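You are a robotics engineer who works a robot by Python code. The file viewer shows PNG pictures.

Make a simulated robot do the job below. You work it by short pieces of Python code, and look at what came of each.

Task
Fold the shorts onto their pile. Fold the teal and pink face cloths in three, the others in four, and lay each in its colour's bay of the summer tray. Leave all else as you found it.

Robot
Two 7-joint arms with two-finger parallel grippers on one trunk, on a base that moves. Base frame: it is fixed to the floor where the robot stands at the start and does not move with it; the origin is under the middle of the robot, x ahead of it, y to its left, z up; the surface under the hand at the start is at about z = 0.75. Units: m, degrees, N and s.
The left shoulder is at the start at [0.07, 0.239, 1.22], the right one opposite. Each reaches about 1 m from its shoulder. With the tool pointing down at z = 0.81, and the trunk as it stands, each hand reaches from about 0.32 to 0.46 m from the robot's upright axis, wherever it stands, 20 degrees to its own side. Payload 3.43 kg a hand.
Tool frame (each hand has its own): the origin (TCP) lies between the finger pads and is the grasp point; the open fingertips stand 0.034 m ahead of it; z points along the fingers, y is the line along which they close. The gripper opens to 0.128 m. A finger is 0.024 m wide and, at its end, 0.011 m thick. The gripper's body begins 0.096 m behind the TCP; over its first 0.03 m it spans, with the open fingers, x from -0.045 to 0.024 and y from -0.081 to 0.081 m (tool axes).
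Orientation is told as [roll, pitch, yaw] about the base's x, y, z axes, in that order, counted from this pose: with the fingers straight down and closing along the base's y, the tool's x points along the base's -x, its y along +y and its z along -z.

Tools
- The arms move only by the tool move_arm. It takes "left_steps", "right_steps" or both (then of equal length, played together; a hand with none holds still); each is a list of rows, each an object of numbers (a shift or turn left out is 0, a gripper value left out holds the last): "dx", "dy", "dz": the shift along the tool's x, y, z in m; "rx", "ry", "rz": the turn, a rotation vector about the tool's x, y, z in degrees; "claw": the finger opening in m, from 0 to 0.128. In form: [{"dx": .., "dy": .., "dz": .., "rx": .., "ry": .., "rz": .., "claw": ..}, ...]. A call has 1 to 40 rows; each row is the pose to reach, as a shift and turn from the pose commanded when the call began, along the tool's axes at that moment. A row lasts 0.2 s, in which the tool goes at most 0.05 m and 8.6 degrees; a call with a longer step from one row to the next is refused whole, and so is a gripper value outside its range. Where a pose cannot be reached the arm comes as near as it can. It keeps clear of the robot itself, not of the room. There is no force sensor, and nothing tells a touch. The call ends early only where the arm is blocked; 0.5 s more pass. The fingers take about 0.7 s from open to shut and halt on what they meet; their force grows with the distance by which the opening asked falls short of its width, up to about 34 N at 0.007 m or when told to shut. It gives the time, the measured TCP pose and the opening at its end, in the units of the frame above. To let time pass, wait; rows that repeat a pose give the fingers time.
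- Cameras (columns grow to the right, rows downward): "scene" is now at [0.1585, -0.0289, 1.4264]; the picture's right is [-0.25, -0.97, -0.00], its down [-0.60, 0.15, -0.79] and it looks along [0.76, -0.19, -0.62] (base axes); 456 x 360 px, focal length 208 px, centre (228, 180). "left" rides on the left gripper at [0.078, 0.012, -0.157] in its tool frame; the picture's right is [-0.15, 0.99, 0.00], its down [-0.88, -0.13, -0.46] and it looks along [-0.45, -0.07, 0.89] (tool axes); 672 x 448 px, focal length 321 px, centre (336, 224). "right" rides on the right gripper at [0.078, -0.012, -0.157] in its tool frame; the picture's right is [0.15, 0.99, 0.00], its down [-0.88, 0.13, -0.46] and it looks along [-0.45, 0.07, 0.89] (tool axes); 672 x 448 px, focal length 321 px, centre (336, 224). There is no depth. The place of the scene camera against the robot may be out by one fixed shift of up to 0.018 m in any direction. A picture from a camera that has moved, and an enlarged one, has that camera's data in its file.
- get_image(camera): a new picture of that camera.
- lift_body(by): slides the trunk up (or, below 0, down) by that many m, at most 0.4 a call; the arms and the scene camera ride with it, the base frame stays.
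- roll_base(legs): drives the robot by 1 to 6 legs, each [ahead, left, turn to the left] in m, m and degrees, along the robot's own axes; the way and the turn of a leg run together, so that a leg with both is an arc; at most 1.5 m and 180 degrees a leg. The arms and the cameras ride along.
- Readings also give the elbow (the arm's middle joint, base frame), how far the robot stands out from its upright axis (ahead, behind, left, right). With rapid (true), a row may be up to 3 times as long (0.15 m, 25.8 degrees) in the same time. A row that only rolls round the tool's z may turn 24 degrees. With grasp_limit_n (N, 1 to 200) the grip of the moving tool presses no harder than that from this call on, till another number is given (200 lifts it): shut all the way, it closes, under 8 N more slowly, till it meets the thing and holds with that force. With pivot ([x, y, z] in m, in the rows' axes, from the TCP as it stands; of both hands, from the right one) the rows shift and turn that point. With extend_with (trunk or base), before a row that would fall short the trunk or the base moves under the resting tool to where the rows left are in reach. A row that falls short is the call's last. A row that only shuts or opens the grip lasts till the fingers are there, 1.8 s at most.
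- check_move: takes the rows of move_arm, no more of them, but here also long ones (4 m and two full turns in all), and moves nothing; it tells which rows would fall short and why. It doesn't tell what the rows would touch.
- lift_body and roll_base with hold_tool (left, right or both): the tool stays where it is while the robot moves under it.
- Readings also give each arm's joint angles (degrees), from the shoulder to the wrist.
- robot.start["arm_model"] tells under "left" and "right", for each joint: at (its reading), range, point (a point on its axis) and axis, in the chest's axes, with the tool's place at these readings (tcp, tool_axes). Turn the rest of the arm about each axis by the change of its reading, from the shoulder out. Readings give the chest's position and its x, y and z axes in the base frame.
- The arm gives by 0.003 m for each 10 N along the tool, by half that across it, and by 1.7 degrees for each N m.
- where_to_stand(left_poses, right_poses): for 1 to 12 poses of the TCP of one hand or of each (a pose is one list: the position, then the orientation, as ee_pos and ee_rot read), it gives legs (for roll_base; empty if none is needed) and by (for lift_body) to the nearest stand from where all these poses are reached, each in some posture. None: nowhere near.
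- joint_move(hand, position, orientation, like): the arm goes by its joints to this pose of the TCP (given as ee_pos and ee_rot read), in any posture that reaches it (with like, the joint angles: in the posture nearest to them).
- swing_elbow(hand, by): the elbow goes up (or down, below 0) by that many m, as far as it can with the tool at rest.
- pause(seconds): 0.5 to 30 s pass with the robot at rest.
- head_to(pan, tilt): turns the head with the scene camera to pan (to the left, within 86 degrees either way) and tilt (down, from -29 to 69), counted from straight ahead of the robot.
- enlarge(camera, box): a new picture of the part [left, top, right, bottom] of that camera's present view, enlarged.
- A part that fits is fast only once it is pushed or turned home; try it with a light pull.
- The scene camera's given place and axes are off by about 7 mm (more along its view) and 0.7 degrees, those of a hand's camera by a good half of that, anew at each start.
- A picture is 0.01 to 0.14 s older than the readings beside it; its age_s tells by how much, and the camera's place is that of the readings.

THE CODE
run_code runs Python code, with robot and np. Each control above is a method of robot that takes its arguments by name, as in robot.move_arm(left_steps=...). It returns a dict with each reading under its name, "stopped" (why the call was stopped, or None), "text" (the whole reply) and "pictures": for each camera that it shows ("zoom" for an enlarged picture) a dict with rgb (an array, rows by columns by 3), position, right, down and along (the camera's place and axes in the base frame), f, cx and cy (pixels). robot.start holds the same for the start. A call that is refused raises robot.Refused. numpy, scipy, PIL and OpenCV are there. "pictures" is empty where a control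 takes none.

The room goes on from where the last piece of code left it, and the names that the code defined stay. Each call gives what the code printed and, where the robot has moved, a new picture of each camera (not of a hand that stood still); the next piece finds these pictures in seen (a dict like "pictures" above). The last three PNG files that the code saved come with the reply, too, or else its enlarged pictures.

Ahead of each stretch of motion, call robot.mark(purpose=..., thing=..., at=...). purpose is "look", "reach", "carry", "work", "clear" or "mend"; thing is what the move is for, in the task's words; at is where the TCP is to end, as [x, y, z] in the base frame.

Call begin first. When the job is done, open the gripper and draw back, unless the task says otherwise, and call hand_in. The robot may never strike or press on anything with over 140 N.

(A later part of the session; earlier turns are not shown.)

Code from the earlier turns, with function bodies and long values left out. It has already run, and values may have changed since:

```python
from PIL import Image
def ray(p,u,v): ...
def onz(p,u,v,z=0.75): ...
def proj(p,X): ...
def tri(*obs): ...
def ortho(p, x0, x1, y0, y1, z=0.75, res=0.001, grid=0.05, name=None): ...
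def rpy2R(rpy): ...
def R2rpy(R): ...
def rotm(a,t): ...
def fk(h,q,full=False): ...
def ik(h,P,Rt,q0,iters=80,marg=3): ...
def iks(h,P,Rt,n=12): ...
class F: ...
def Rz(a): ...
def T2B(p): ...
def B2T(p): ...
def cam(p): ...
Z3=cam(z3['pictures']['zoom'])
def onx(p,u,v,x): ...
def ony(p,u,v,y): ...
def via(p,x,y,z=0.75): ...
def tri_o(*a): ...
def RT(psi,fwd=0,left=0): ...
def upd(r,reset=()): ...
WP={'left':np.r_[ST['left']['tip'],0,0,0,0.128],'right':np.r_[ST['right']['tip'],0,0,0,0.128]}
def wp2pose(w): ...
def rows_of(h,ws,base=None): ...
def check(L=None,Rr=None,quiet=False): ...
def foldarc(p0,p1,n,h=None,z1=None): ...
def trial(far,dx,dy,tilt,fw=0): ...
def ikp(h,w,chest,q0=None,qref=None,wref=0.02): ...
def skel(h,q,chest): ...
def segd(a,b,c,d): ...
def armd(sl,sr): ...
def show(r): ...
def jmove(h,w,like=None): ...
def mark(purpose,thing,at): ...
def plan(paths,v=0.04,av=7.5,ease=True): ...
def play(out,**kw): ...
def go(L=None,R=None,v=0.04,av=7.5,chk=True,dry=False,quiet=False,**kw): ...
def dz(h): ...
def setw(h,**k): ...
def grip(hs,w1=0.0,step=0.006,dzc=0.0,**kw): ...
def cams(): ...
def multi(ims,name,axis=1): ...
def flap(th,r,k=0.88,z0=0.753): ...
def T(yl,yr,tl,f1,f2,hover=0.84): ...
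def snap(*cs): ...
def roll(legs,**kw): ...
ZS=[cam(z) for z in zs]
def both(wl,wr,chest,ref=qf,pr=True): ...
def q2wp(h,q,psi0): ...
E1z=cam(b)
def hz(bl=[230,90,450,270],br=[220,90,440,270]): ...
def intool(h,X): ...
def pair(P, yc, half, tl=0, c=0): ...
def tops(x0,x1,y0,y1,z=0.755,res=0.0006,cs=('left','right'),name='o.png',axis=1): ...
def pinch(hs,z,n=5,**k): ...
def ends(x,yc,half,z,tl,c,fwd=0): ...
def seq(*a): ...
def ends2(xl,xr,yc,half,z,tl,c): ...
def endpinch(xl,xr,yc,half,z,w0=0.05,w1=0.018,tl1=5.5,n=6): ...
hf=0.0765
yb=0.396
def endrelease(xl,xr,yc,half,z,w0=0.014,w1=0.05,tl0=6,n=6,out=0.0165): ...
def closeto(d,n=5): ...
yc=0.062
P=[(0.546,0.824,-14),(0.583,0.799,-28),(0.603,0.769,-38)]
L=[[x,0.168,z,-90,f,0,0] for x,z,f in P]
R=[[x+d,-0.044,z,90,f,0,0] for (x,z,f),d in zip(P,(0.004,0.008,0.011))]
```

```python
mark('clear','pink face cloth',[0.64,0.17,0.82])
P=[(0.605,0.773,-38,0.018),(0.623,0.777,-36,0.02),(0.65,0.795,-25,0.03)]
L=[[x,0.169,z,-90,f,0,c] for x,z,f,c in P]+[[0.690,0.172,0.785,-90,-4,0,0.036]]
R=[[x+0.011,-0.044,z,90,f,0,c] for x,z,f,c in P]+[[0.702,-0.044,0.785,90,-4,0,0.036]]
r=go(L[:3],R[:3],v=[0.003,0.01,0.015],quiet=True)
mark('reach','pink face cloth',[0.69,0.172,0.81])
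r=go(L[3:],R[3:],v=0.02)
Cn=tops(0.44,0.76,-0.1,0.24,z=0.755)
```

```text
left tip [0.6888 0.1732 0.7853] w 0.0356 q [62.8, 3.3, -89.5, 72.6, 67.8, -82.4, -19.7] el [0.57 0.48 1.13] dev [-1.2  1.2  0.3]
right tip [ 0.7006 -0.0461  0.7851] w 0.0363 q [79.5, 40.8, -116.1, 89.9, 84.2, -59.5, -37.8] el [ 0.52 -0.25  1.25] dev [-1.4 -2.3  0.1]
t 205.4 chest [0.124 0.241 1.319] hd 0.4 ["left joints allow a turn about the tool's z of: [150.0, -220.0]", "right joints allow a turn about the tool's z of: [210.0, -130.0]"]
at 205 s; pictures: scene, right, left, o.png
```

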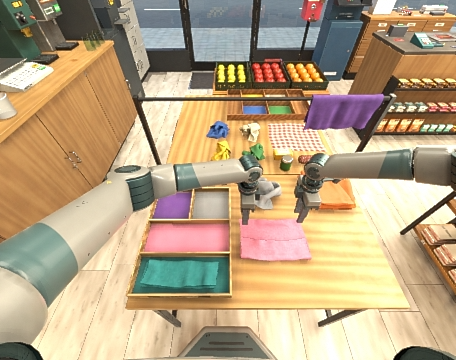

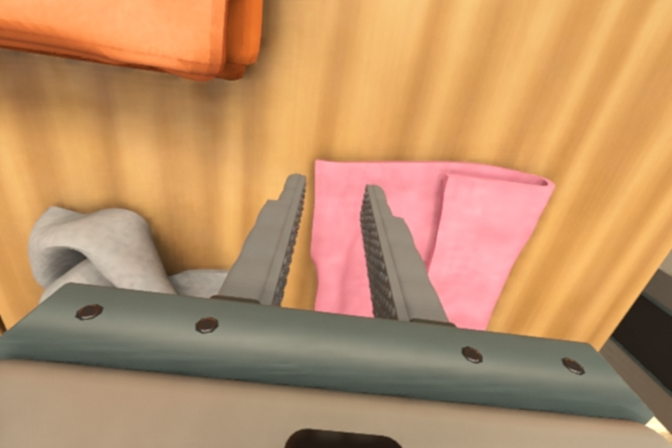

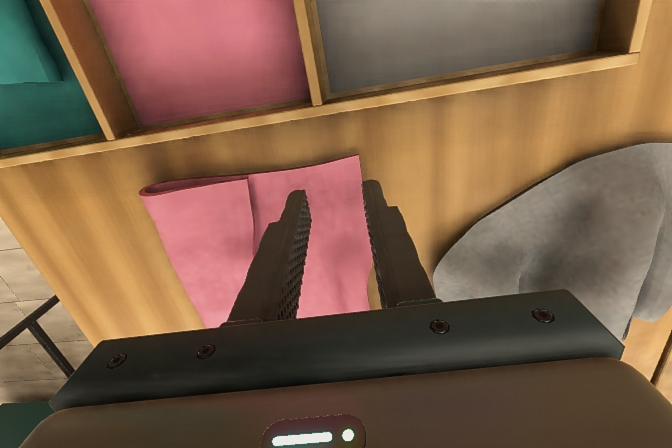

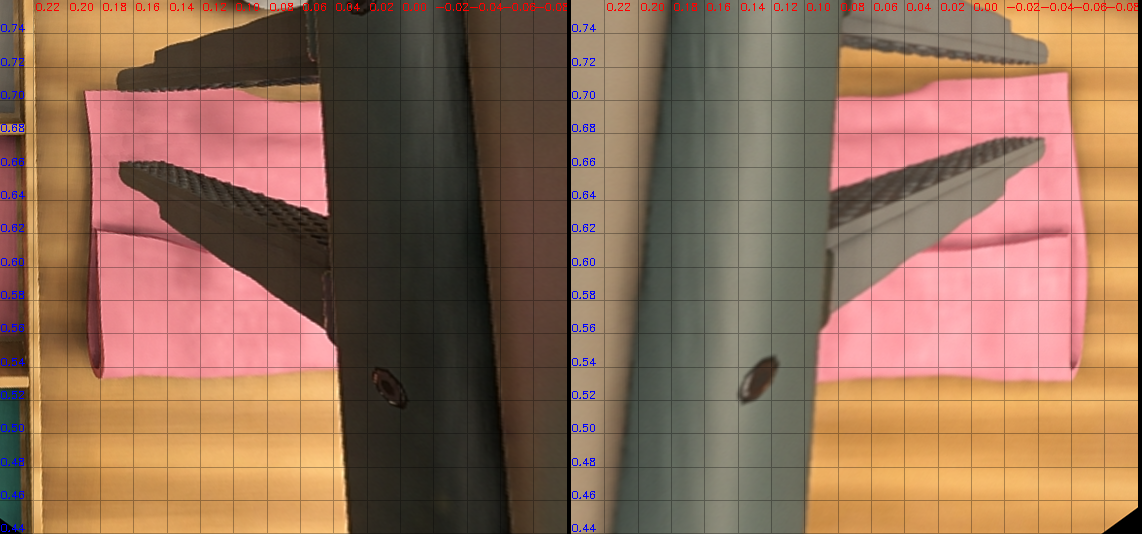

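```python
a=robot.enlarge(camera='right',box=[270,200,420,320])['pictures']['zoom']['rgb']
b=robot.enlarge(camera='left',box=[290,215,420,320])['pictures']['zoom']['rgb']
c=robot.enlarge(camera='scene',box=[236,205,316,268])['pictures']['zoom']['rgb']
multi([a,b],'z.png');Image.fromarray(c).resize((912,720)).save('z2.png')
```

```text
at 205 s; pictures: z.png, z2.png
```

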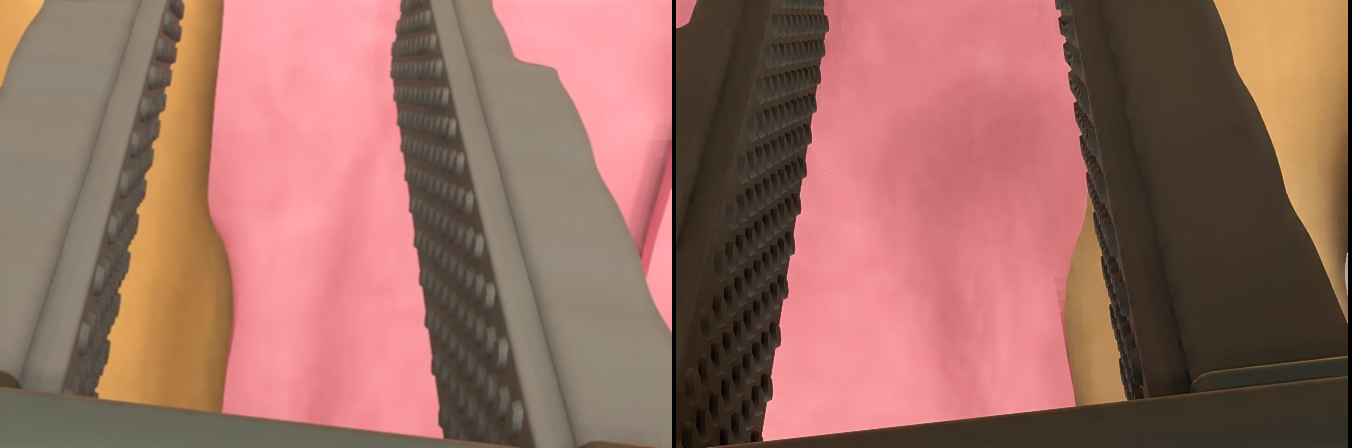

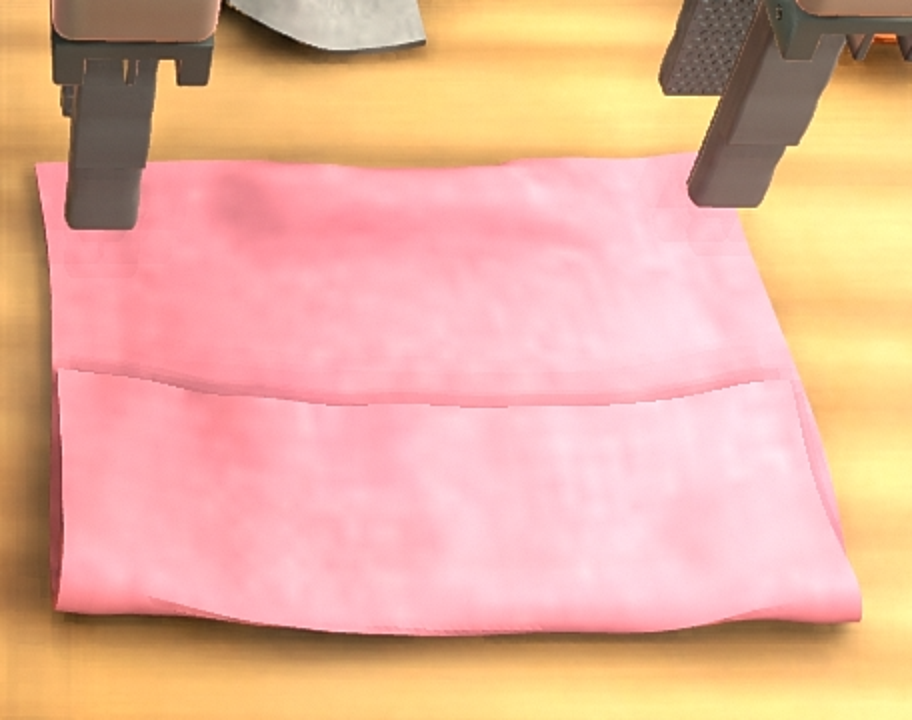

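```python
mark('reach','pink face cloth',[0.693,0.171,0.783])
r=go([[0.693,0.171,0.765,-90,-4,0,0.036],[0.693,0.171,0.750,-90,-4,0,0.036]],[[0.703,-0.042,0.765,90,-4,0,0.036],[0.703,-0.042,0.750,90,-4,0,0.036]],v=[0.012,0.007])
mark('work','pink face cloth',[0.693,0.171,0.783])
def pinch(hs,z,n=5,**k):
    out={}
    for h in hs:
        w0=WP[h].copy();w1=setw(h,z=z,**k);rows=[]
        for i in range(n+1):
            w=w0+(w1-w0)*min(1,0.6+0.08*i);w[6]=w0[6]*(1-i/n);rows.append(w)
        out[h]=np.array(rows)
    r=play(out);show(r);return r
r=pinch(['left','right'],0.748,n=5,fwd=-2)
ZL,ZR=hz([250,130,430,250],[250,130,430,250])
```

```text
left tip [0.6919 0.1724 0.7509] w 0.0361 q [61.1, 1.7, -91.3, 67.2, 67.4, -78.8, -22.3] el [0.56 0.46 1.11] dev [-1.   1.4  0.9]
right tip [ 0.7018 -0.042   0.7518] w 0.0363 q [76.1, 38.9, -115.9, 85.9, 83.3, -57.3, -38.9] el [ 0.53 -0.24  1.22] dev [-1.2 -0.2  1.8]
t 206.7 chest [0.123 0.242 1.32 ] hd 0.4 ["left joints allow a turn about the tool's z of: [150.0, -220.0]", "right joints allow a turn about the tool's z of: [210.0, -130.0]"]
left tip [0.6904 0.1699 0.7527] w 0.008 q [61.0, 1.9, -91.8, 68.7, 65.7, -78.2, -20.7] el [0.56 0.47 1.11] dev [-2.5 -1.1  4.7]
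right tip [ 0.7032 -0.0419  0.7526] w 0.0058 q [76.0, 39.3, -116.0, 87.2, 81.0, -56.4, -37.0] el [ 0.53 -0.25  1.22] dev [0.5 0.  4.6]
t 208.5 chest [0.12  0.242 1.32 ] hd 0.4 ["left joints allow a turn about the tool's z of: [150.0, -220.0]", "right joints allow a turn about the tool's z of: [210.0, -130.0]"]
at 208 s; pictures: scene, right, left, z.png
```

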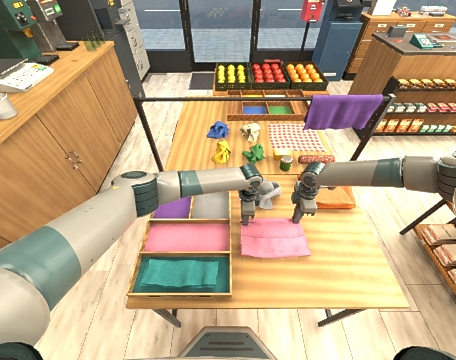

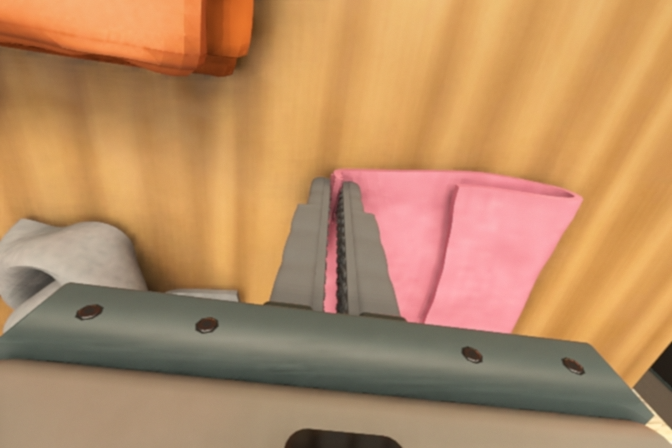

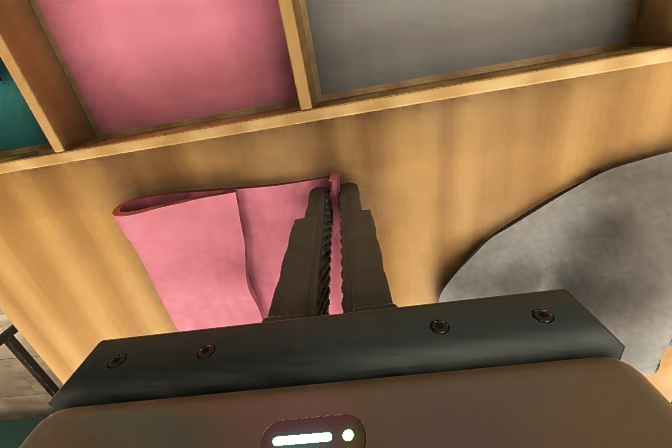

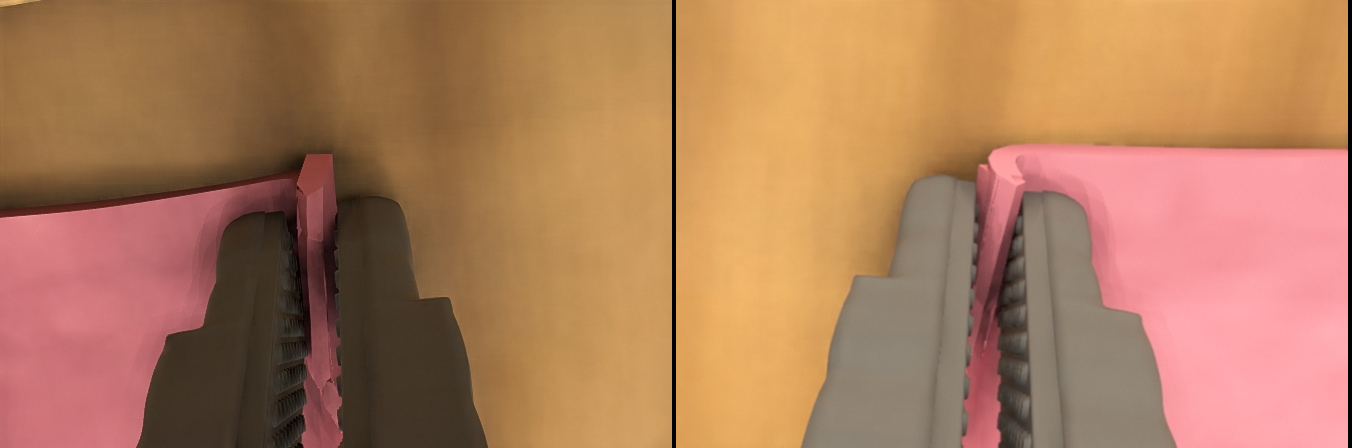

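```python
Cn=cams()
fl=onz(Cn['left'],236,192,0.76);fr=onz(Cn['right'],458,185,0.76)
print(fl,onz(Cn['left'],113,211,0.758),fr,onz(Cn['right'],582,197,0.758))
# the teal cloth: flap edge 0.628/0.632, pinch 0.698/0.696, landed well at 0.576/0.568
xl=2*fl[0]-0.691+0.018;xr=2*fr[0]-0.703+0.008;print(xl,xr)
mark('work','pink face cloth',[0.56,0.170,0.80])
def foldback(x0,x1,y,psi,hgt):
    out=[]
    for s,zz,f in ((0.07,0.42,3),(0.28,0.86,12),(0.57,1,24),(0.84,0.76,35),(1,None,42)):
        out.append([x0+(x1-x0)*s,y,0.775 if zz is None else 0.752+hgt*zz,psi,f,0,0])
    return out
r=go(foldback(0.692,xl,0.170,-90,0.055),foldback(0.703,xr,-0.043,90,0.063),v=0.013)
Cn=tops(0.48,0.72,-0.1,0.24,z=0.76)
ZL,ZR=hz([220,110,460,270],[220,110,460,270])
```

```text
[0.6306 0.1854 0.76  ] [0.545  0.1826 0.758 ] [ 0.6303 -0.0611  0.76  ] [ 0.5458 -0.0632  0.758 ]
0.5881642105523487 0.5655327117749785
left tip [0.5865 0.1698 0.7752] w 0.004 q [54.3, 2.9, -114.5, 107.4, 10.0, -99.3, 26.2] el [0.53 0.48 1.06] dev [-1.6 -0.2  0.2]
right tip [ 0.5655 -0.043   0.7762] w 0.0059 q [53.3, 55.9, -120.2, 129.4, -14.3, -74.5, 21.1] el [ 0.39 -0.33  1.15] dev [ 0.1 -0.1  1.2]
t 212.4 chest [0.122 0.242 1.319] hd 0.4 ["left joints allow a turn about the tool's z of: [230.0, -220.0]", "right joints allow a turn about the tool's z of: [280.0, -210.0]"]
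at 213 s; pictures: scene, right, left, o.png, z.png
```

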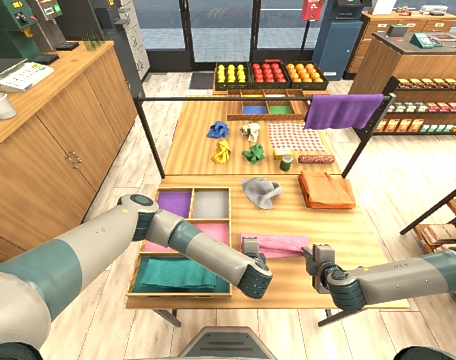

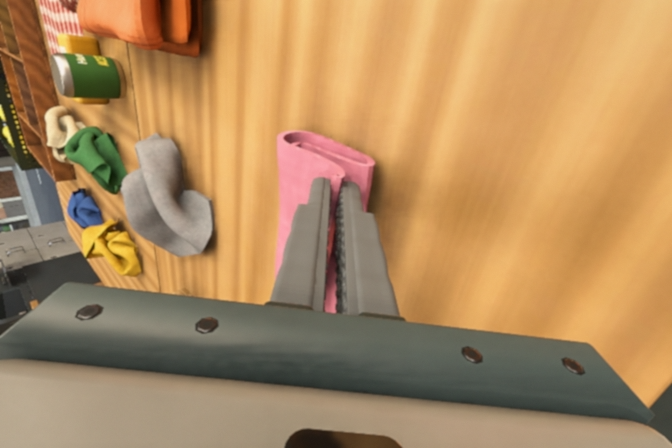

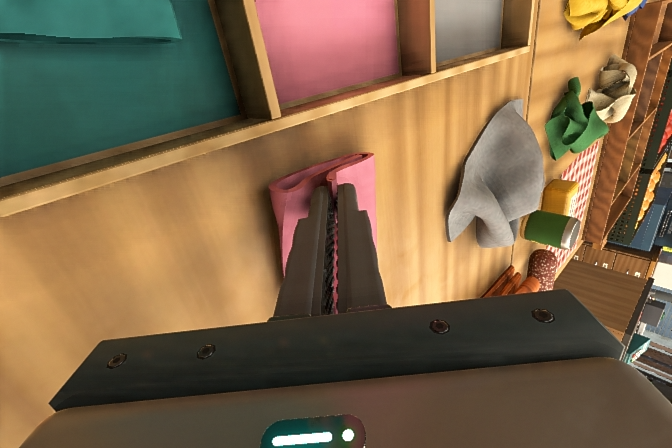

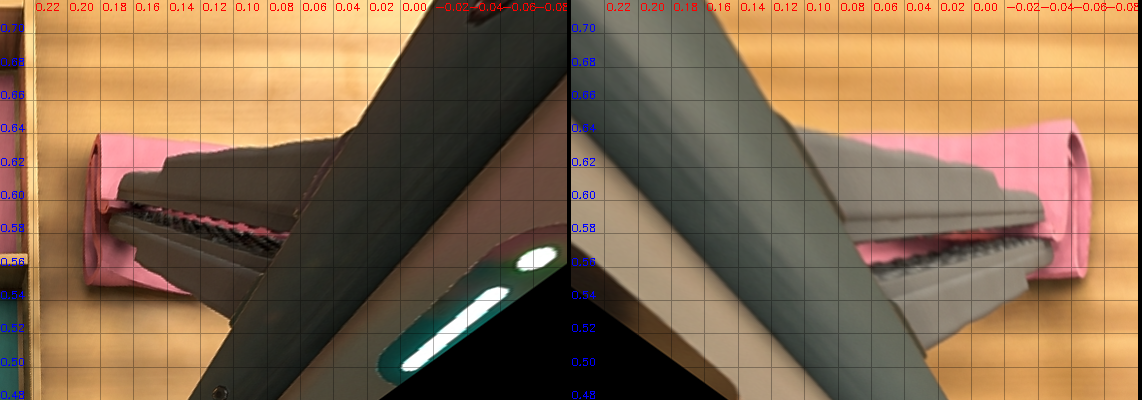

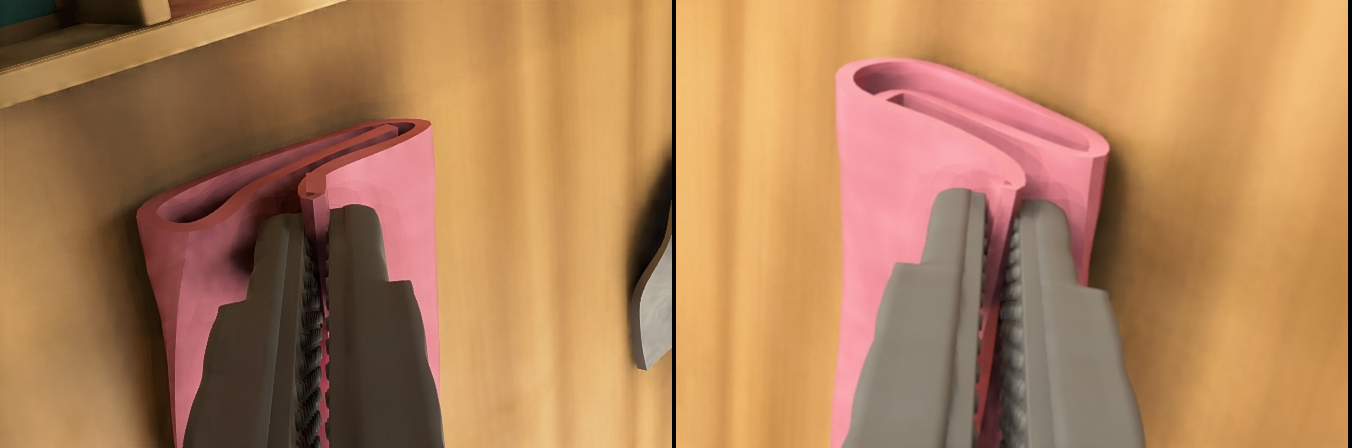

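```python
r=go([[0.581,0.170,0.773,-90,43,0,0]],[[0.563,-0.043,0.773,90,43,0,0]],v=0.006,quiet=True)
mark('clear','pink face cloth',[0.53,0.17,0.83])
L=[[0.579,0.170,0.777,-90,43,0,0.018],[0.556,0.170,0.780,-90,40,0,0.02],[0.54,0.169,0.805,-80,28,0,0.03]]
R=[[0.561,-0.043,0.777,90,43,0,0.018],[0.540,-0.043,0.780,90,40,0,0.02],[0.53,-0.043,0.805,80,28,0,0.03]]
r=go(L,R,v=[0.003,0.01,0.018],quiet=True)
mark('reach','pink face cloth',[0.59,0.154,0.83])
r=go(*seq(ends(0.592,0.059,0.095,0.798,1,0.05)),v=0.03)
Cn=tops(0.48,0.72,-0.1,0.24,z=0.76)
```

```text
left tip [0.5927 0.1553 0.7975] w 0.0503 q [39.1, 1.6, -65.5, 93.8, 37.8, -106.2, 71.8] el [0.47 0.47 1.  ] dev [ 0.8  1.  -0.5]
right tip [ 0.5927 -0.0363  0.7993] w 0.0496 q [61.7, 53.5, -94.8, 114.9, 62.3, -72.1, 66.6] el [ 0.44 -0.32  1.18] dev [ 0.7 -0.3  1.3]
t 219.8 chest [0.122 0.241 1.32 ] hd 0.4 ["left joints allow a turn about the tool's z of: [270.0, -120.0]", "right joints allow a turn about the tool's z of: [110.0, -250.0]"]
at 220 s; pictures: scene, right, left, o.png
```

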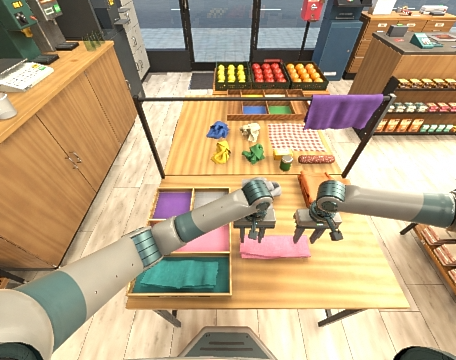

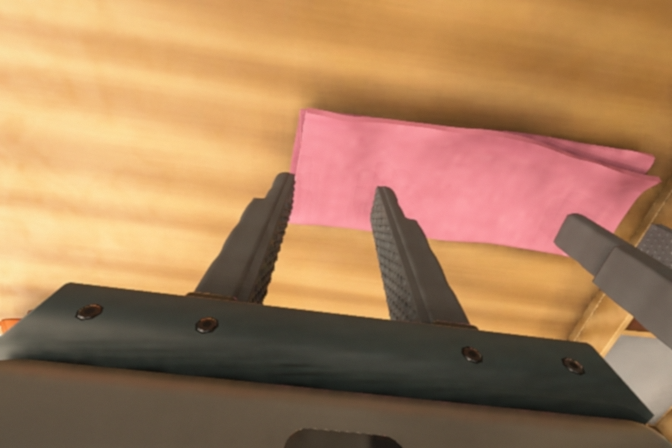

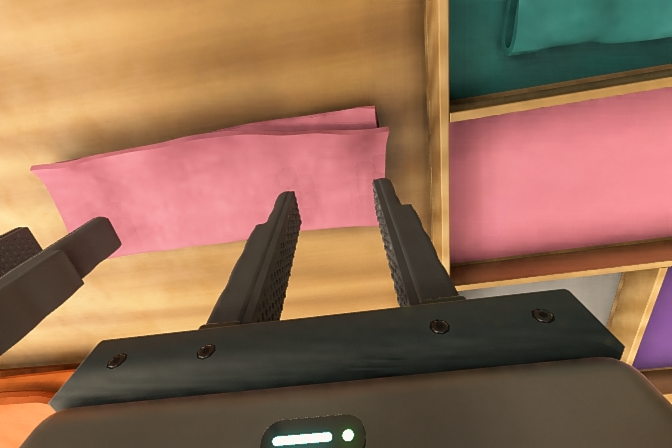

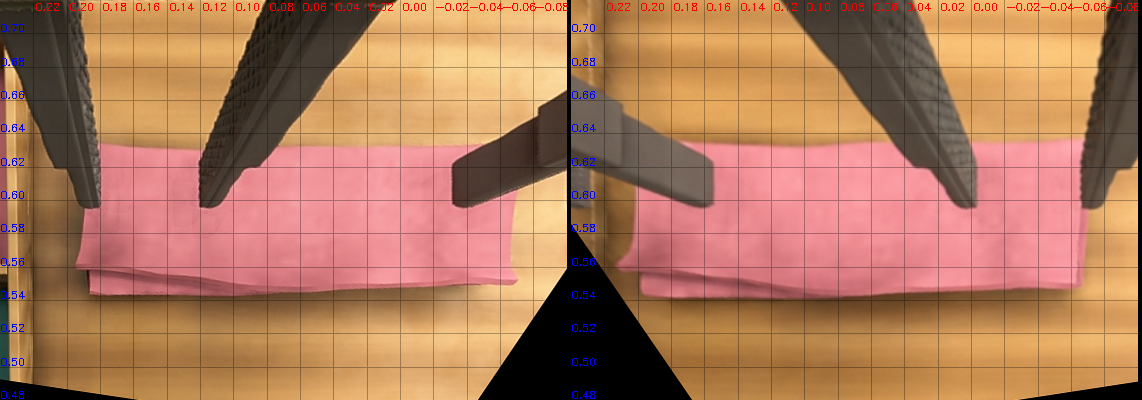

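```python
ys=0.0595
r=go(*seq(ends2(0.591,0.592,ys,0.0925,0.77,1,0.05),ends2(0.591,0.592,ys,0.0925,0.7555,1,0.05)),v=[0.012,0.006])
mark('work','pink face cloth',[0.591,0.135,0.79])
r=endpinch(0.591,0.592,ys,0.0925,0.7555)
ZL,ZR=hz([220,90,460,290],[220,90,460,290])
```

```text
left tip [0.5909 0.152  0.7599] w 0.0499 q [37.3, 1.4, -67.0, 89.4, 35.5, -101.4, 69.9] el [0.46 0.47 0.98] dev [-0.1 -0.2  4.4]
right tip [ 0.5918 -0.032   0.7586] w 0.0495 q [59.4, 51.2, -97.1, 110.6, 59.6, -68.3, 66.5] el [ 0.44 -0.31  1.17] dev [-0.2  1.   3.1]
t 221.2 chest [0.121 0.241 1.318] hd 0.4 ["left joints allow a turn about the tool's z of: [270.0, -90.0]", "right joints allow a turn about the tool's z of: [110.0, -260.0]"]
left tip [0.5921 0.137  0.759 ] w 0.0118 q [36.6, 2.0, -66.3, 90.1, 36.3, -97.4, 69.4] el [0.45 0.47 0.98] dev [1.  0.9 2.6]
right tip [ 0.5916 -0.0183  0.7592] w 0.0135 q [58.3, 51.8, -95.8, 110.0, 61.7, -64.4, 64.2] el [ 0.44 -0.31  1.17] dev [-0.4 -1.3  2.7]
t 223.3 chest [0.121 0.242 1.32 ] hd 0.4 ["left joints allow a turn about the tool's z of: [270.0, -80.0]", "right joints allow a turn about the tool's z of: [160.0, -250.0]"]
at 223 s; pictures: scene, right, left, z.png
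```

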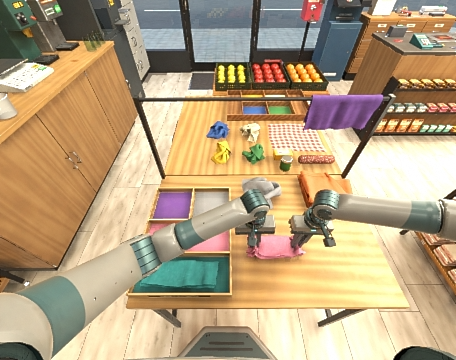

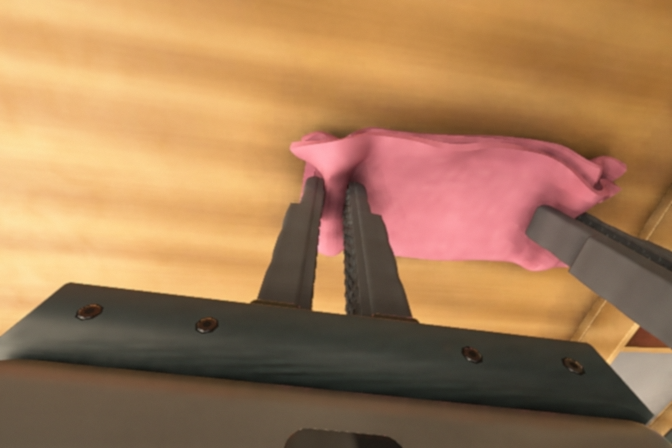

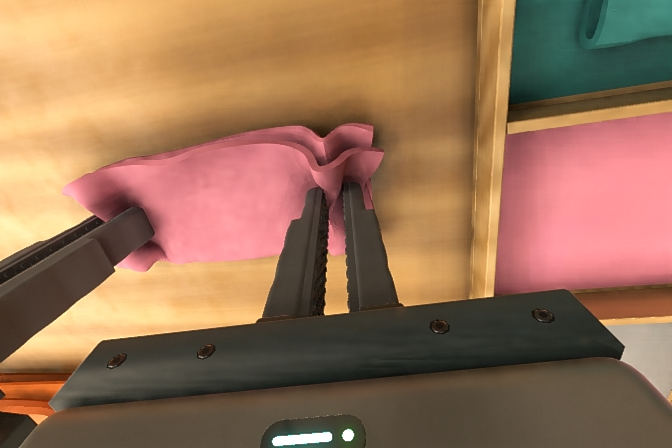

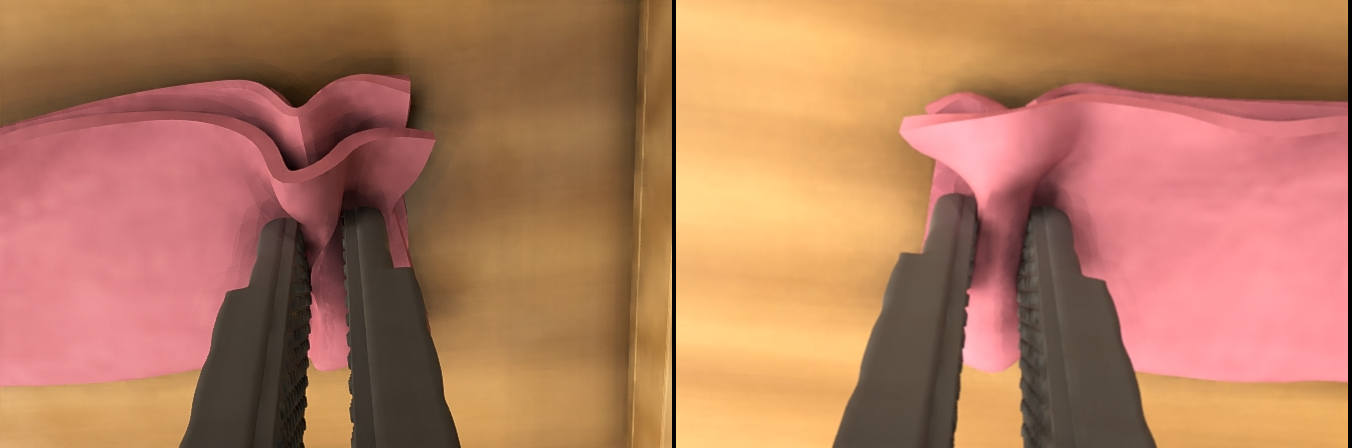

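```python
mark('carry','pink face cloth',[0.617,0.473,0.80])
r=go(*seq(ends2(0.591,0.592,ys,hf,0.80,6,0),ends2(0.597,0.598,0.13,hf,0.833,6,0),ends2(0.614,0.614,0.35,hf,0.833,6,0),ends2(0.617,0.617,yb,hf,0.815,6,0)),v=[0.013,0.025,0.03,0.02])
Cn=tops(0.5,0.76,0.2,0.62,z=0.76,res=0.0007)
```

```text
left tip [0.6157 0.4717 0.8141] w 0.0113 q [38.1, 43.9, -57.7, 112.2, 58.0, -90.5, 55.7] el [0.4  0.76 1.07] dev [-1.3 -0.9 -0.9]
right tip [0.6166 0.3199 0.8137] w 0.0131 q [63.3, 10.9, -92.7, 96.3, 63.1, -79.4, 87.6] el [ 0.57 -0.04  1.13] dev [-0.3  0.3 -1.3]
t 228.2 chest [0.121 0.244 1.32 ] hd 0.4 ["left joints allow a turn about the tool's z of: [240.0, -140.0]", "right joints allow a turn about the tool's z of: [120.0, -270.0]"]
at 228 s; pictures: scene, right, left, o.png
```

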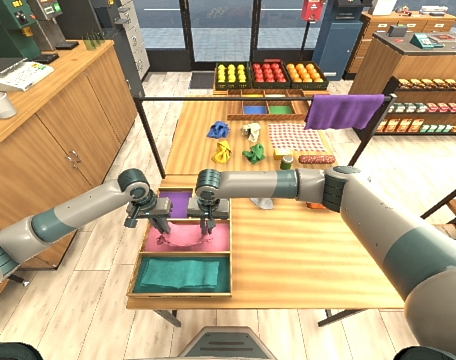

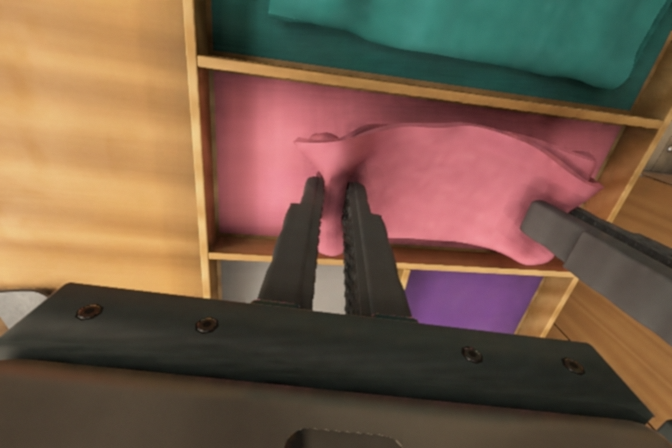

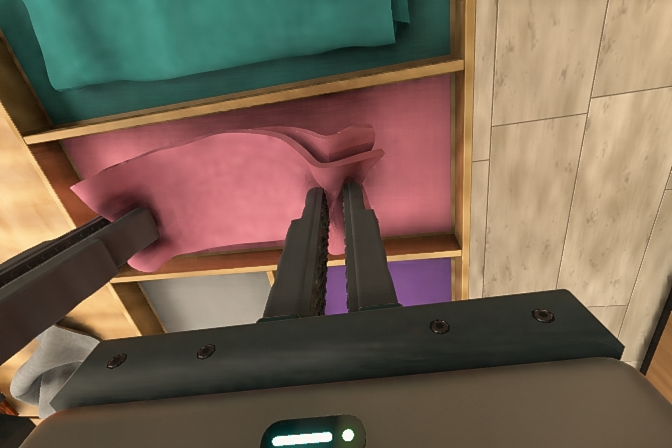

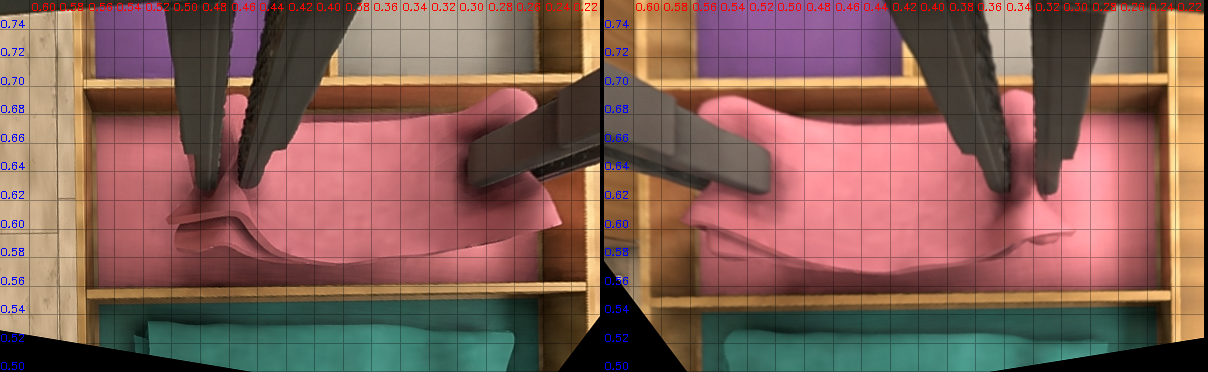

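```python
r=go(*seq(ends2(0.619,0.619,yb,hf,0.79,6,0),ends2(0.619,0.619,yb,hf,0.767,6,0)),v=[0.013,0.008],quiet=True);print(dz('left'),dz('right'))
mark('clear','pink face cloth',[0.62,0.49,0.87])
r=endrelease(0.619,0.619,yb,hf,0.767,out=0.0175)
r=go(*seq(ends2(0.619,0.619,yb,0.094,0.79,1,0.05),ends2(0.635,0.635,yb-0.005,0.10,0.86,1,0.05)),v=[0.012,0.025])
Cn=tops(0.4,0.9,0.2,0.62,z=0.765,res=0.0007)
```

```text
1.4862555574787217 1.9862555574786667
left tip [0.6331 0.4911 0.8593] w 0.0501 q [43.0, 43.6, -56.5, 113.2, 59.6, -98.7, 56.6] el [0.42 0.76 1.09] dev [-1.9  0.2 -0.7]
right tip [0.6342 0.2915 0.8603] w 0.0504 q [68.5, 11.7, -91.8, 97.8, 68.2, -85.7, 87.5] el [ 0.59 -0.05  1.16] dev [-0.8  0.4  0.3]
t 233.5 chest [0.122 0.245 1.319] hd 0.4 ["left joints allow a turn about the tool's z of: [240.0, -130.0]", "right joints allow a turn about the tool's z of: [100.0, -260.0]"]
at 234 s; pictures: scene, right, left, o.png
```

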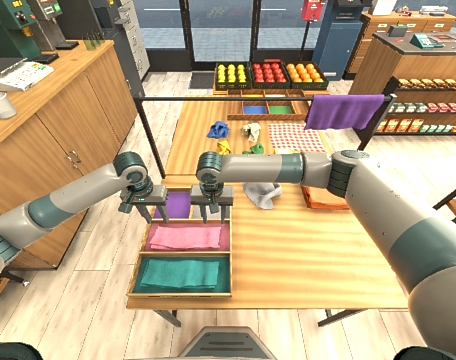

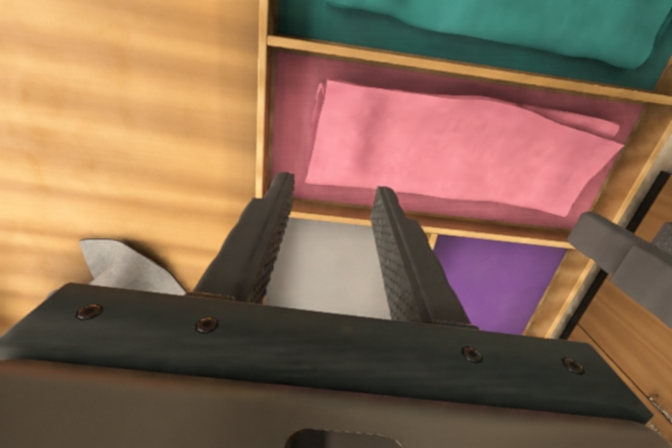

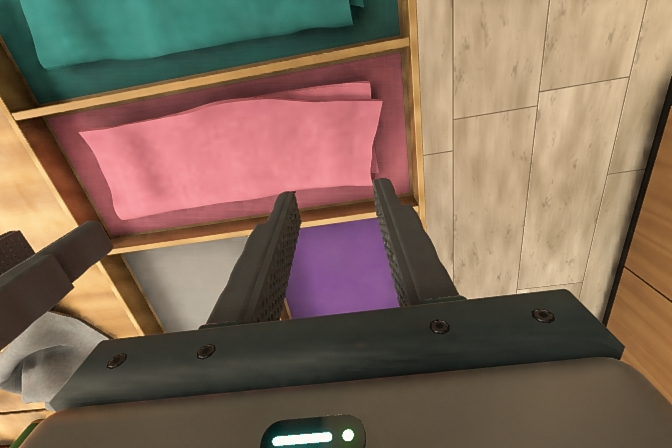

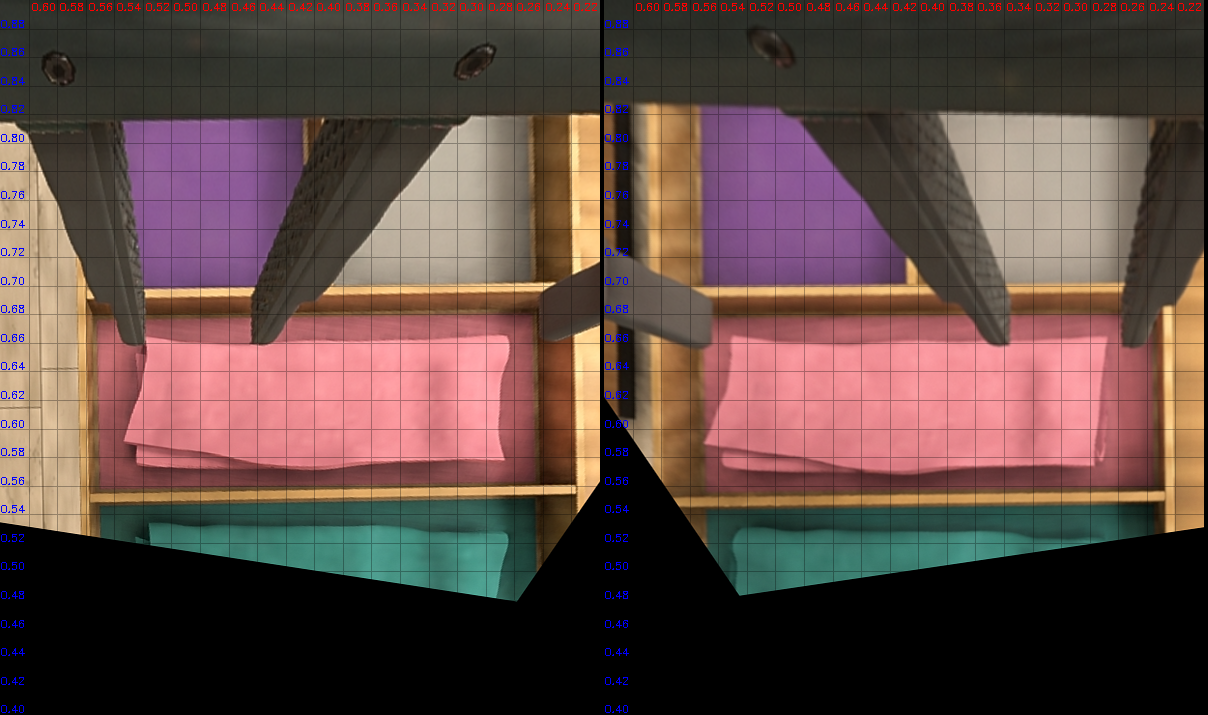

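```python
mark('reach','purple face cloth',[0.82,-0.067,1.015])
r=roll([[0.0,-0.24,0]])
L=[[0.68,0.17,0.92,-40,22,-2,0.06],[0.76,0.03,0.98,-80,68,-3,0.06],[0.85,-0.067,1.03,-90,122,-3,0.06]]
R=[[0.68,-0.05,0.92,40,22,2,0.06],[0.76,-0.18,0.98,80,68,3,0.06],[0.85,-0.272,1.035,90,122,3,0.06]]
go(L+[[0.945,-0.067,1.06,-90,125,-3,0.06]],R+[[0.945,-0.272,1.065,90,125,3,0.06]],dry=True)
r=go(L,R)
P1=snap()
ZL1,ZR1=hz([250,90,430,270],[240,90,420,270])
```

```text
left tip [0.6344 0.2517 0.8592] w 0.0501 q [43.0, 43.5, -56.6, 113.2, 59.6, -98.7, 56.6] el [0.42 0.52 1.09] dev [0. 0. 0.]
right tip [0.635  0.0517 0.8603] w 0.0504 q [68.5, 11.7, -91.8, 97.8, 68.2, -85.7, 87.5] el [ 0.59 -0.29  1.16] dev [0. 0. 0.]
t 235.8 chest [0.123 0.003 1.32 ] hd 0.4 []
CHECK 29 every row is in reach
left tip [ 0.8484 -0.0669  1.0292] w 0.0595 q [55.7, 0.9, -110.4, 66.8, -62.2, -94.8, 30.6] el [0.53 0.22 1.07] dev [-1.5  0.1 -0.9]
right tip [ 0.8497 -0.2714  1.0341] w 0.0596 q [62.3, 38.8, -119.1, 86.4, -68.5, -95.3, 49.5] el [ 0.5  -0.48  1.14] dev [-0.3  0.5 -1. ]
t 240.9 chest [0.123 0.002 1.319] hd 0.4 ["left joints allow a turn about the tool's z of: [220.0, -140.0]", "right joints allow a turn about the tool's z of: [120.0, -230.0]"]
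at 241 s; pictures: scene, right, left, z.png
```

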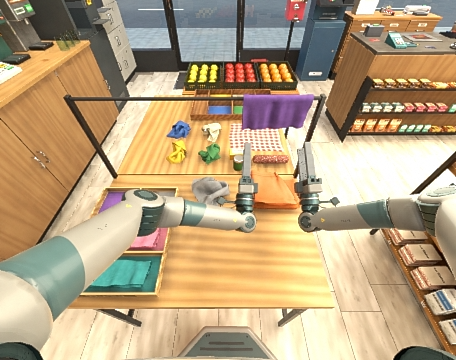

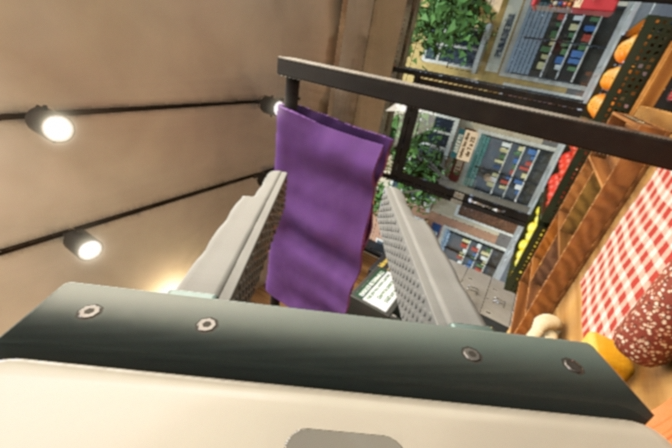

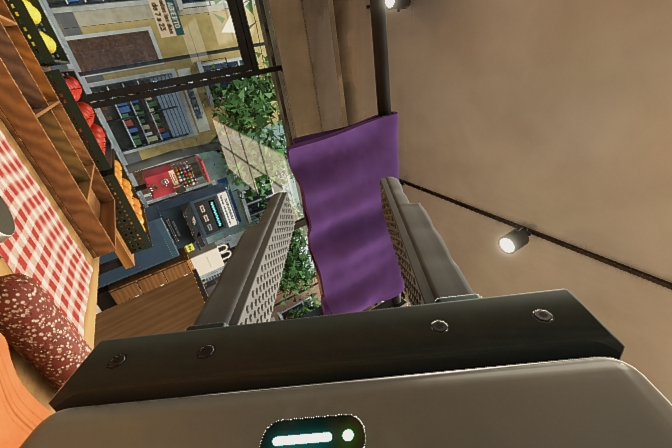

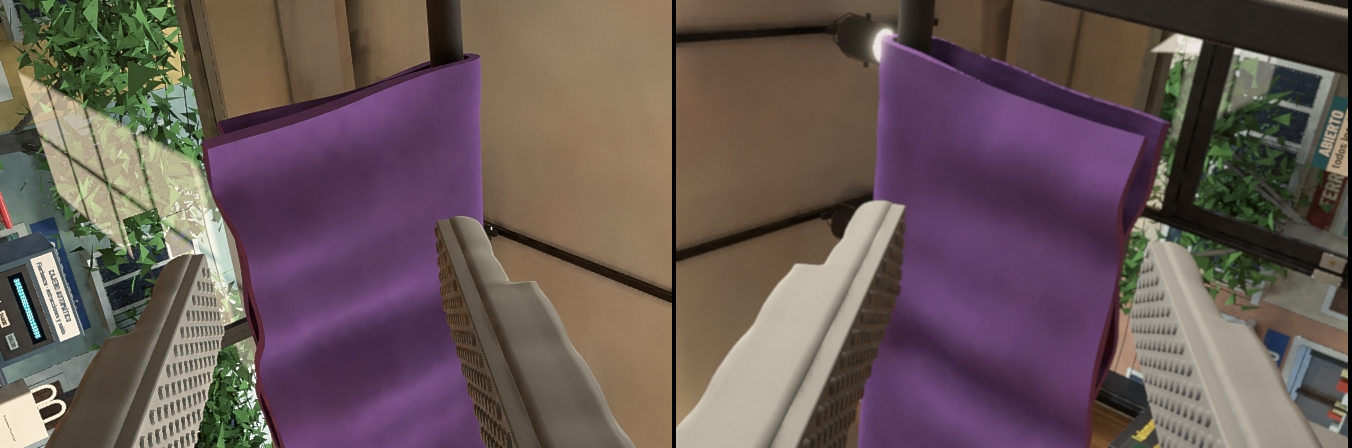

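```python
zs=robot.enlarge(camera='scene',box=[235,85,325,150])['pictures']['zoom'];Zs=cam(zs)
Image.fromarray(zs['rgb']).resize((912,720),Image.BICUBIC).save('z2.png')
print('BL',ony(ZL1,208,146,-0.052),onx(ZL1,208,146,0.93),tri((ZL1,208,146),(E1z,156,360)))
print('BLback',onx(ZL1,222,122,0.955))
for x in (0.935,0.945,0.955,0.965): print(x,onx(ZR1,467,137,x),onx(ZR1,491,121,x),onx(ZR1,444,200,x))
print(tri((ZR1,467,137),(E1z,155,416)),tri((ZR1,467,137),(ZS[2],262,246)),tri((ZR1,467,137),(Z3,383,211)))
```

```text
BL [ 0.9265 -0.052   1.0365] [ 0.93   -0.053   1.0379] (array([ 0.9403, -0.056 ,  1.0415]), [array([-1. ,  0.1]), array([0.4, 0.1])])
BLback [ 0.955  -0.0535  1.0552]
0.935 [ 0.935  -0.2874  1.0447] [ 0.935  -0.2947  1.0378] [ 0.935  -0.2641  1.0481]
0.945 [ 0.945  -0.2846  1.0488] [ 0.945  -0.2921  1.0415] [ 0.945  -0.2602  1.0523]
0.955 [ 0.955  -0.2817  1.0528] [ 0.955  -0.2895  1.0452] [ 0.955  -0.2564  1.0565]
0.965 [ 0.965  -0.2788  1.0568] [ 0.965  -0.2869  1.049 ] [ 0.965  -0.2526  1.0606]
(array([ 0.9544, -0.2819,  1.0516]), [array([2.5, 0.5]), array([0.7, 0.2])]) (array([ 0.9517, -0.2794,  1.0481]), [array([ 6.6, 11.6]), array([ 5.5, -2.8])]) (array([ 0.9522, -0.2821,  1.0514]), [array([0.5, 1.2]), array([ 0.3, -0.1])])
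at 241 s; pictures: z2.png
```

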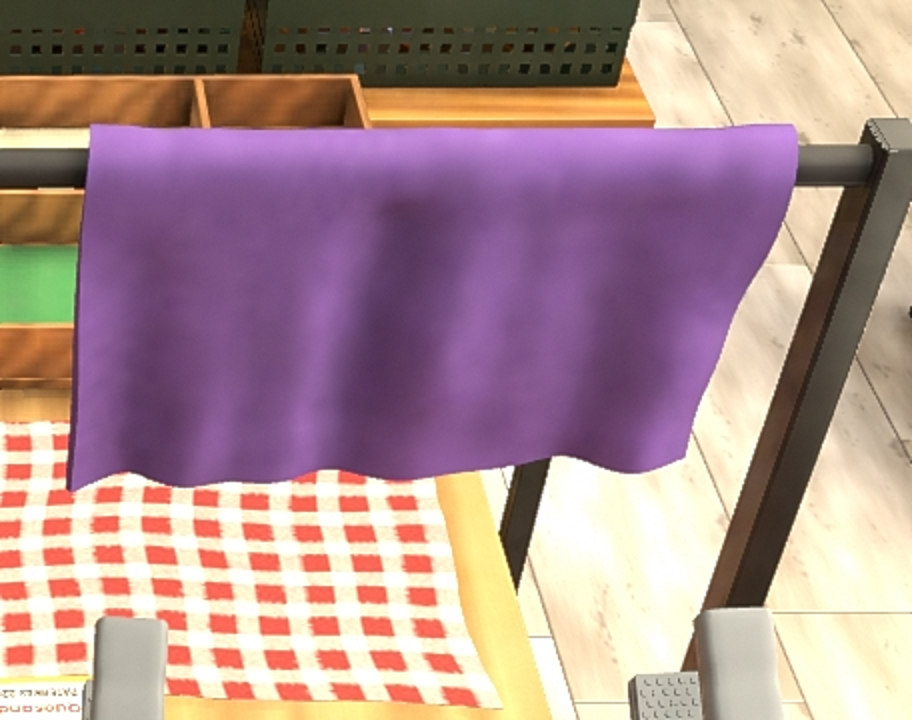

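```python
mark('reach','purple face cloth',[0.915,-0.069,1.04])
L=[[0.895,-0.069,1.028,-90,125,-3,0.06],[0.943,-0.069,1.060,-90,125,-3,0.06]]
R=[[0.896,-0.266,1.037,90,125,3,0.06],[0.944,-0.266,1.069,90,125,3,0.06]]
r=go(L,R,v=[0.02,0.012])
ZL,ZR=hz()
```

```text
left tip [ 0.9421 -0.068   1.06  ] w 0.0595 q [58.5, -5.6, -107.5, 44.5, -62.4, -84.1, 43.1] el [0.54 0.17 1.09] dev [-0.9  1.  -0. ]
right tip [ 0.945  -0.2666  1.0672] w 0.0596 q [65.4, 32.3, -115.5, 70.0, -66.0, -87.2, 57.5] el [ 0.53 -0.44  1.15] dev [ 1.  -0.6 -1.8]
t 244.1 chest [0.124 0.001 1.319] hd 0.4 ["left joints allow a turn about the tool's z of: [220.0, -130.0]", "right joints allow a turn about the tool's z of: [110.0, -240.0]"]
at 244 s; pictures: scene, right, left, z.png
```

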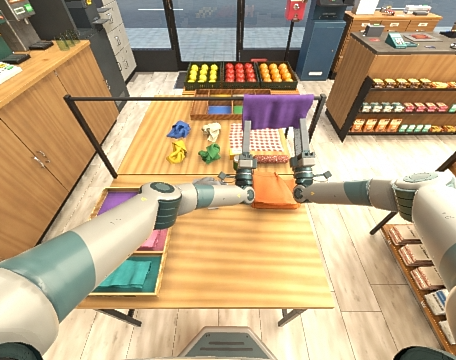

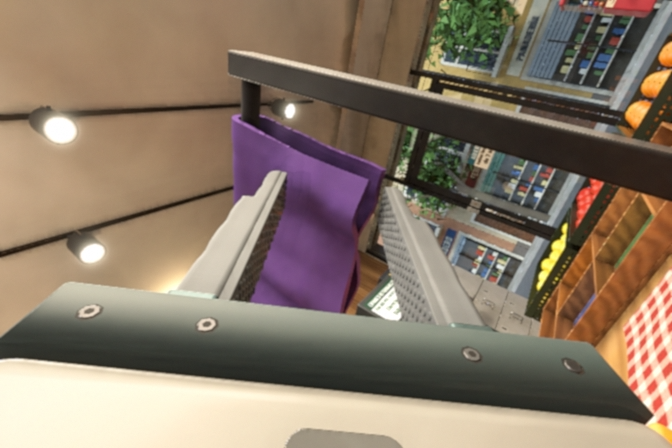

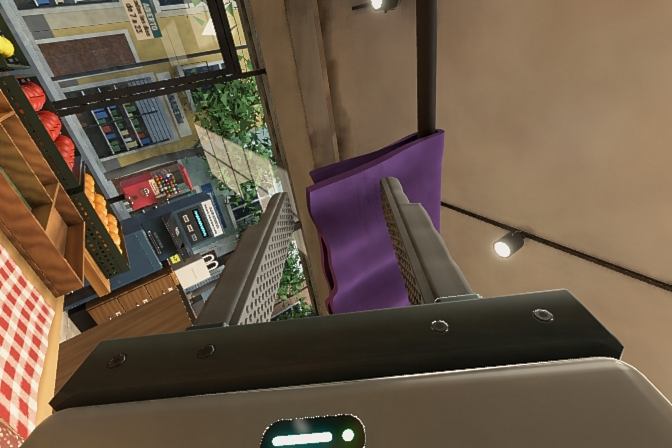

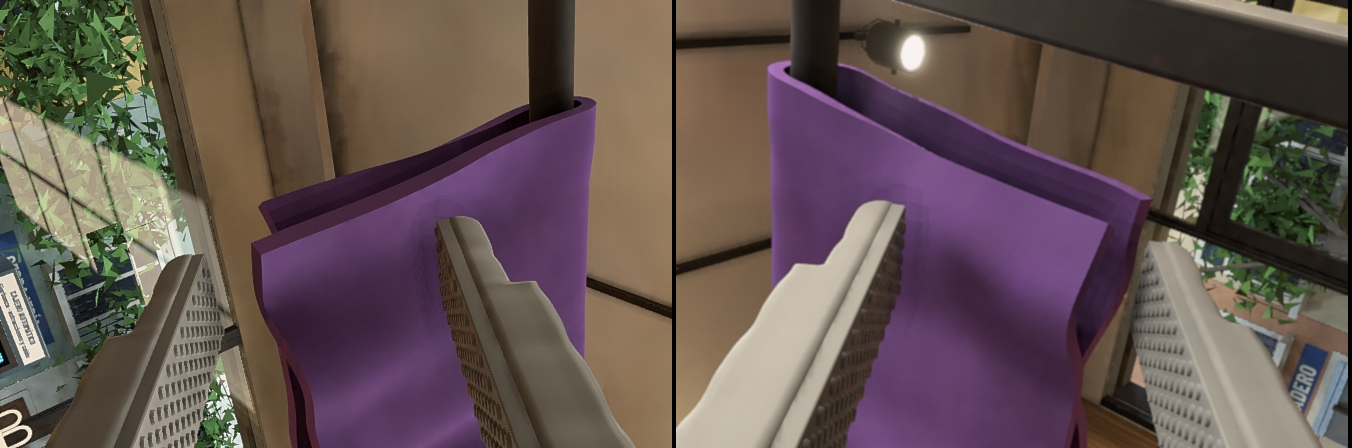

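```python
for nm,h,a,b in [('front','left',(ZL,256,246),(ZL1,208,146)),('back','left',(ZL,263,208),(ZL1,222,122)),('front','right',(ZR,436,227),(ZR1,467,137)),('back','right',(ZR,471,200),(ZR1,491,121))]:
    X,e=tri(a,b);print(nm,h,X,e,intool(h,X))
for uv in ((400,310),(393,340),(398,380)):
    for x in (0.935,0.945): X=onx(ZR,*uv,x);print(uv,X,intool('right',X))
for uv in ((455,290),(430,335)):
    X=onx(ZR,*uv,0.965);print('back',uv,X,intool('right',X))
```

```text
front left [ 0.95   -0.0592  1.0451] [array([ 2., -2.]), array([-1.5,  1.4])] [  8.6 -16.7  -2.5]
back left [ 0.9701 -0.0583  1.0603] [array([ 3.4, -3.8]), array([-2.6,  2.8])] [ 10.8 -15.8  22.5]
front right [ 0.955  -0.2819  1.0532] [array([1.3, 1.2]), array([-0.8, -0.8])] [15.3 17.2 -0.6]
back right [ 0.9676 -0.2866  1.0508] [array([2.6, 2.3]), array([-1.7, -1.6])] [20.5 26.4  8. ]
(400, 310) [ 0.935  -0.2678  1.0486] [  0.3   9.5 -18.9]
(400, 310) [ 0.945  -0.262   1.0537] [-5.  11.  -7.4]
(393, 340) [ 0.935  -0.2594  1.0489] [ -8.1   9.3 -18.3]
(393, 340) [ 0.945 -0.253  1.054] [-13.9  10.8  -6.8]
(398, 380) [ 0.935  -0.2496  1.0454] [-18.   12.2 -19.8]
(398, 380) [ 0.945  -0.2425  1.0503] [-24.6  13.9  -8.4]
back (455, 290) [ 0.965  -0.2629  1.0491] [-3.4 26.4  6.2]
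back (430, 335) [ 0.965  -0.2469  1.0533] [-19.2  22.9   9.4]
at 244 s; pictures: none, as the robot has not moved
```

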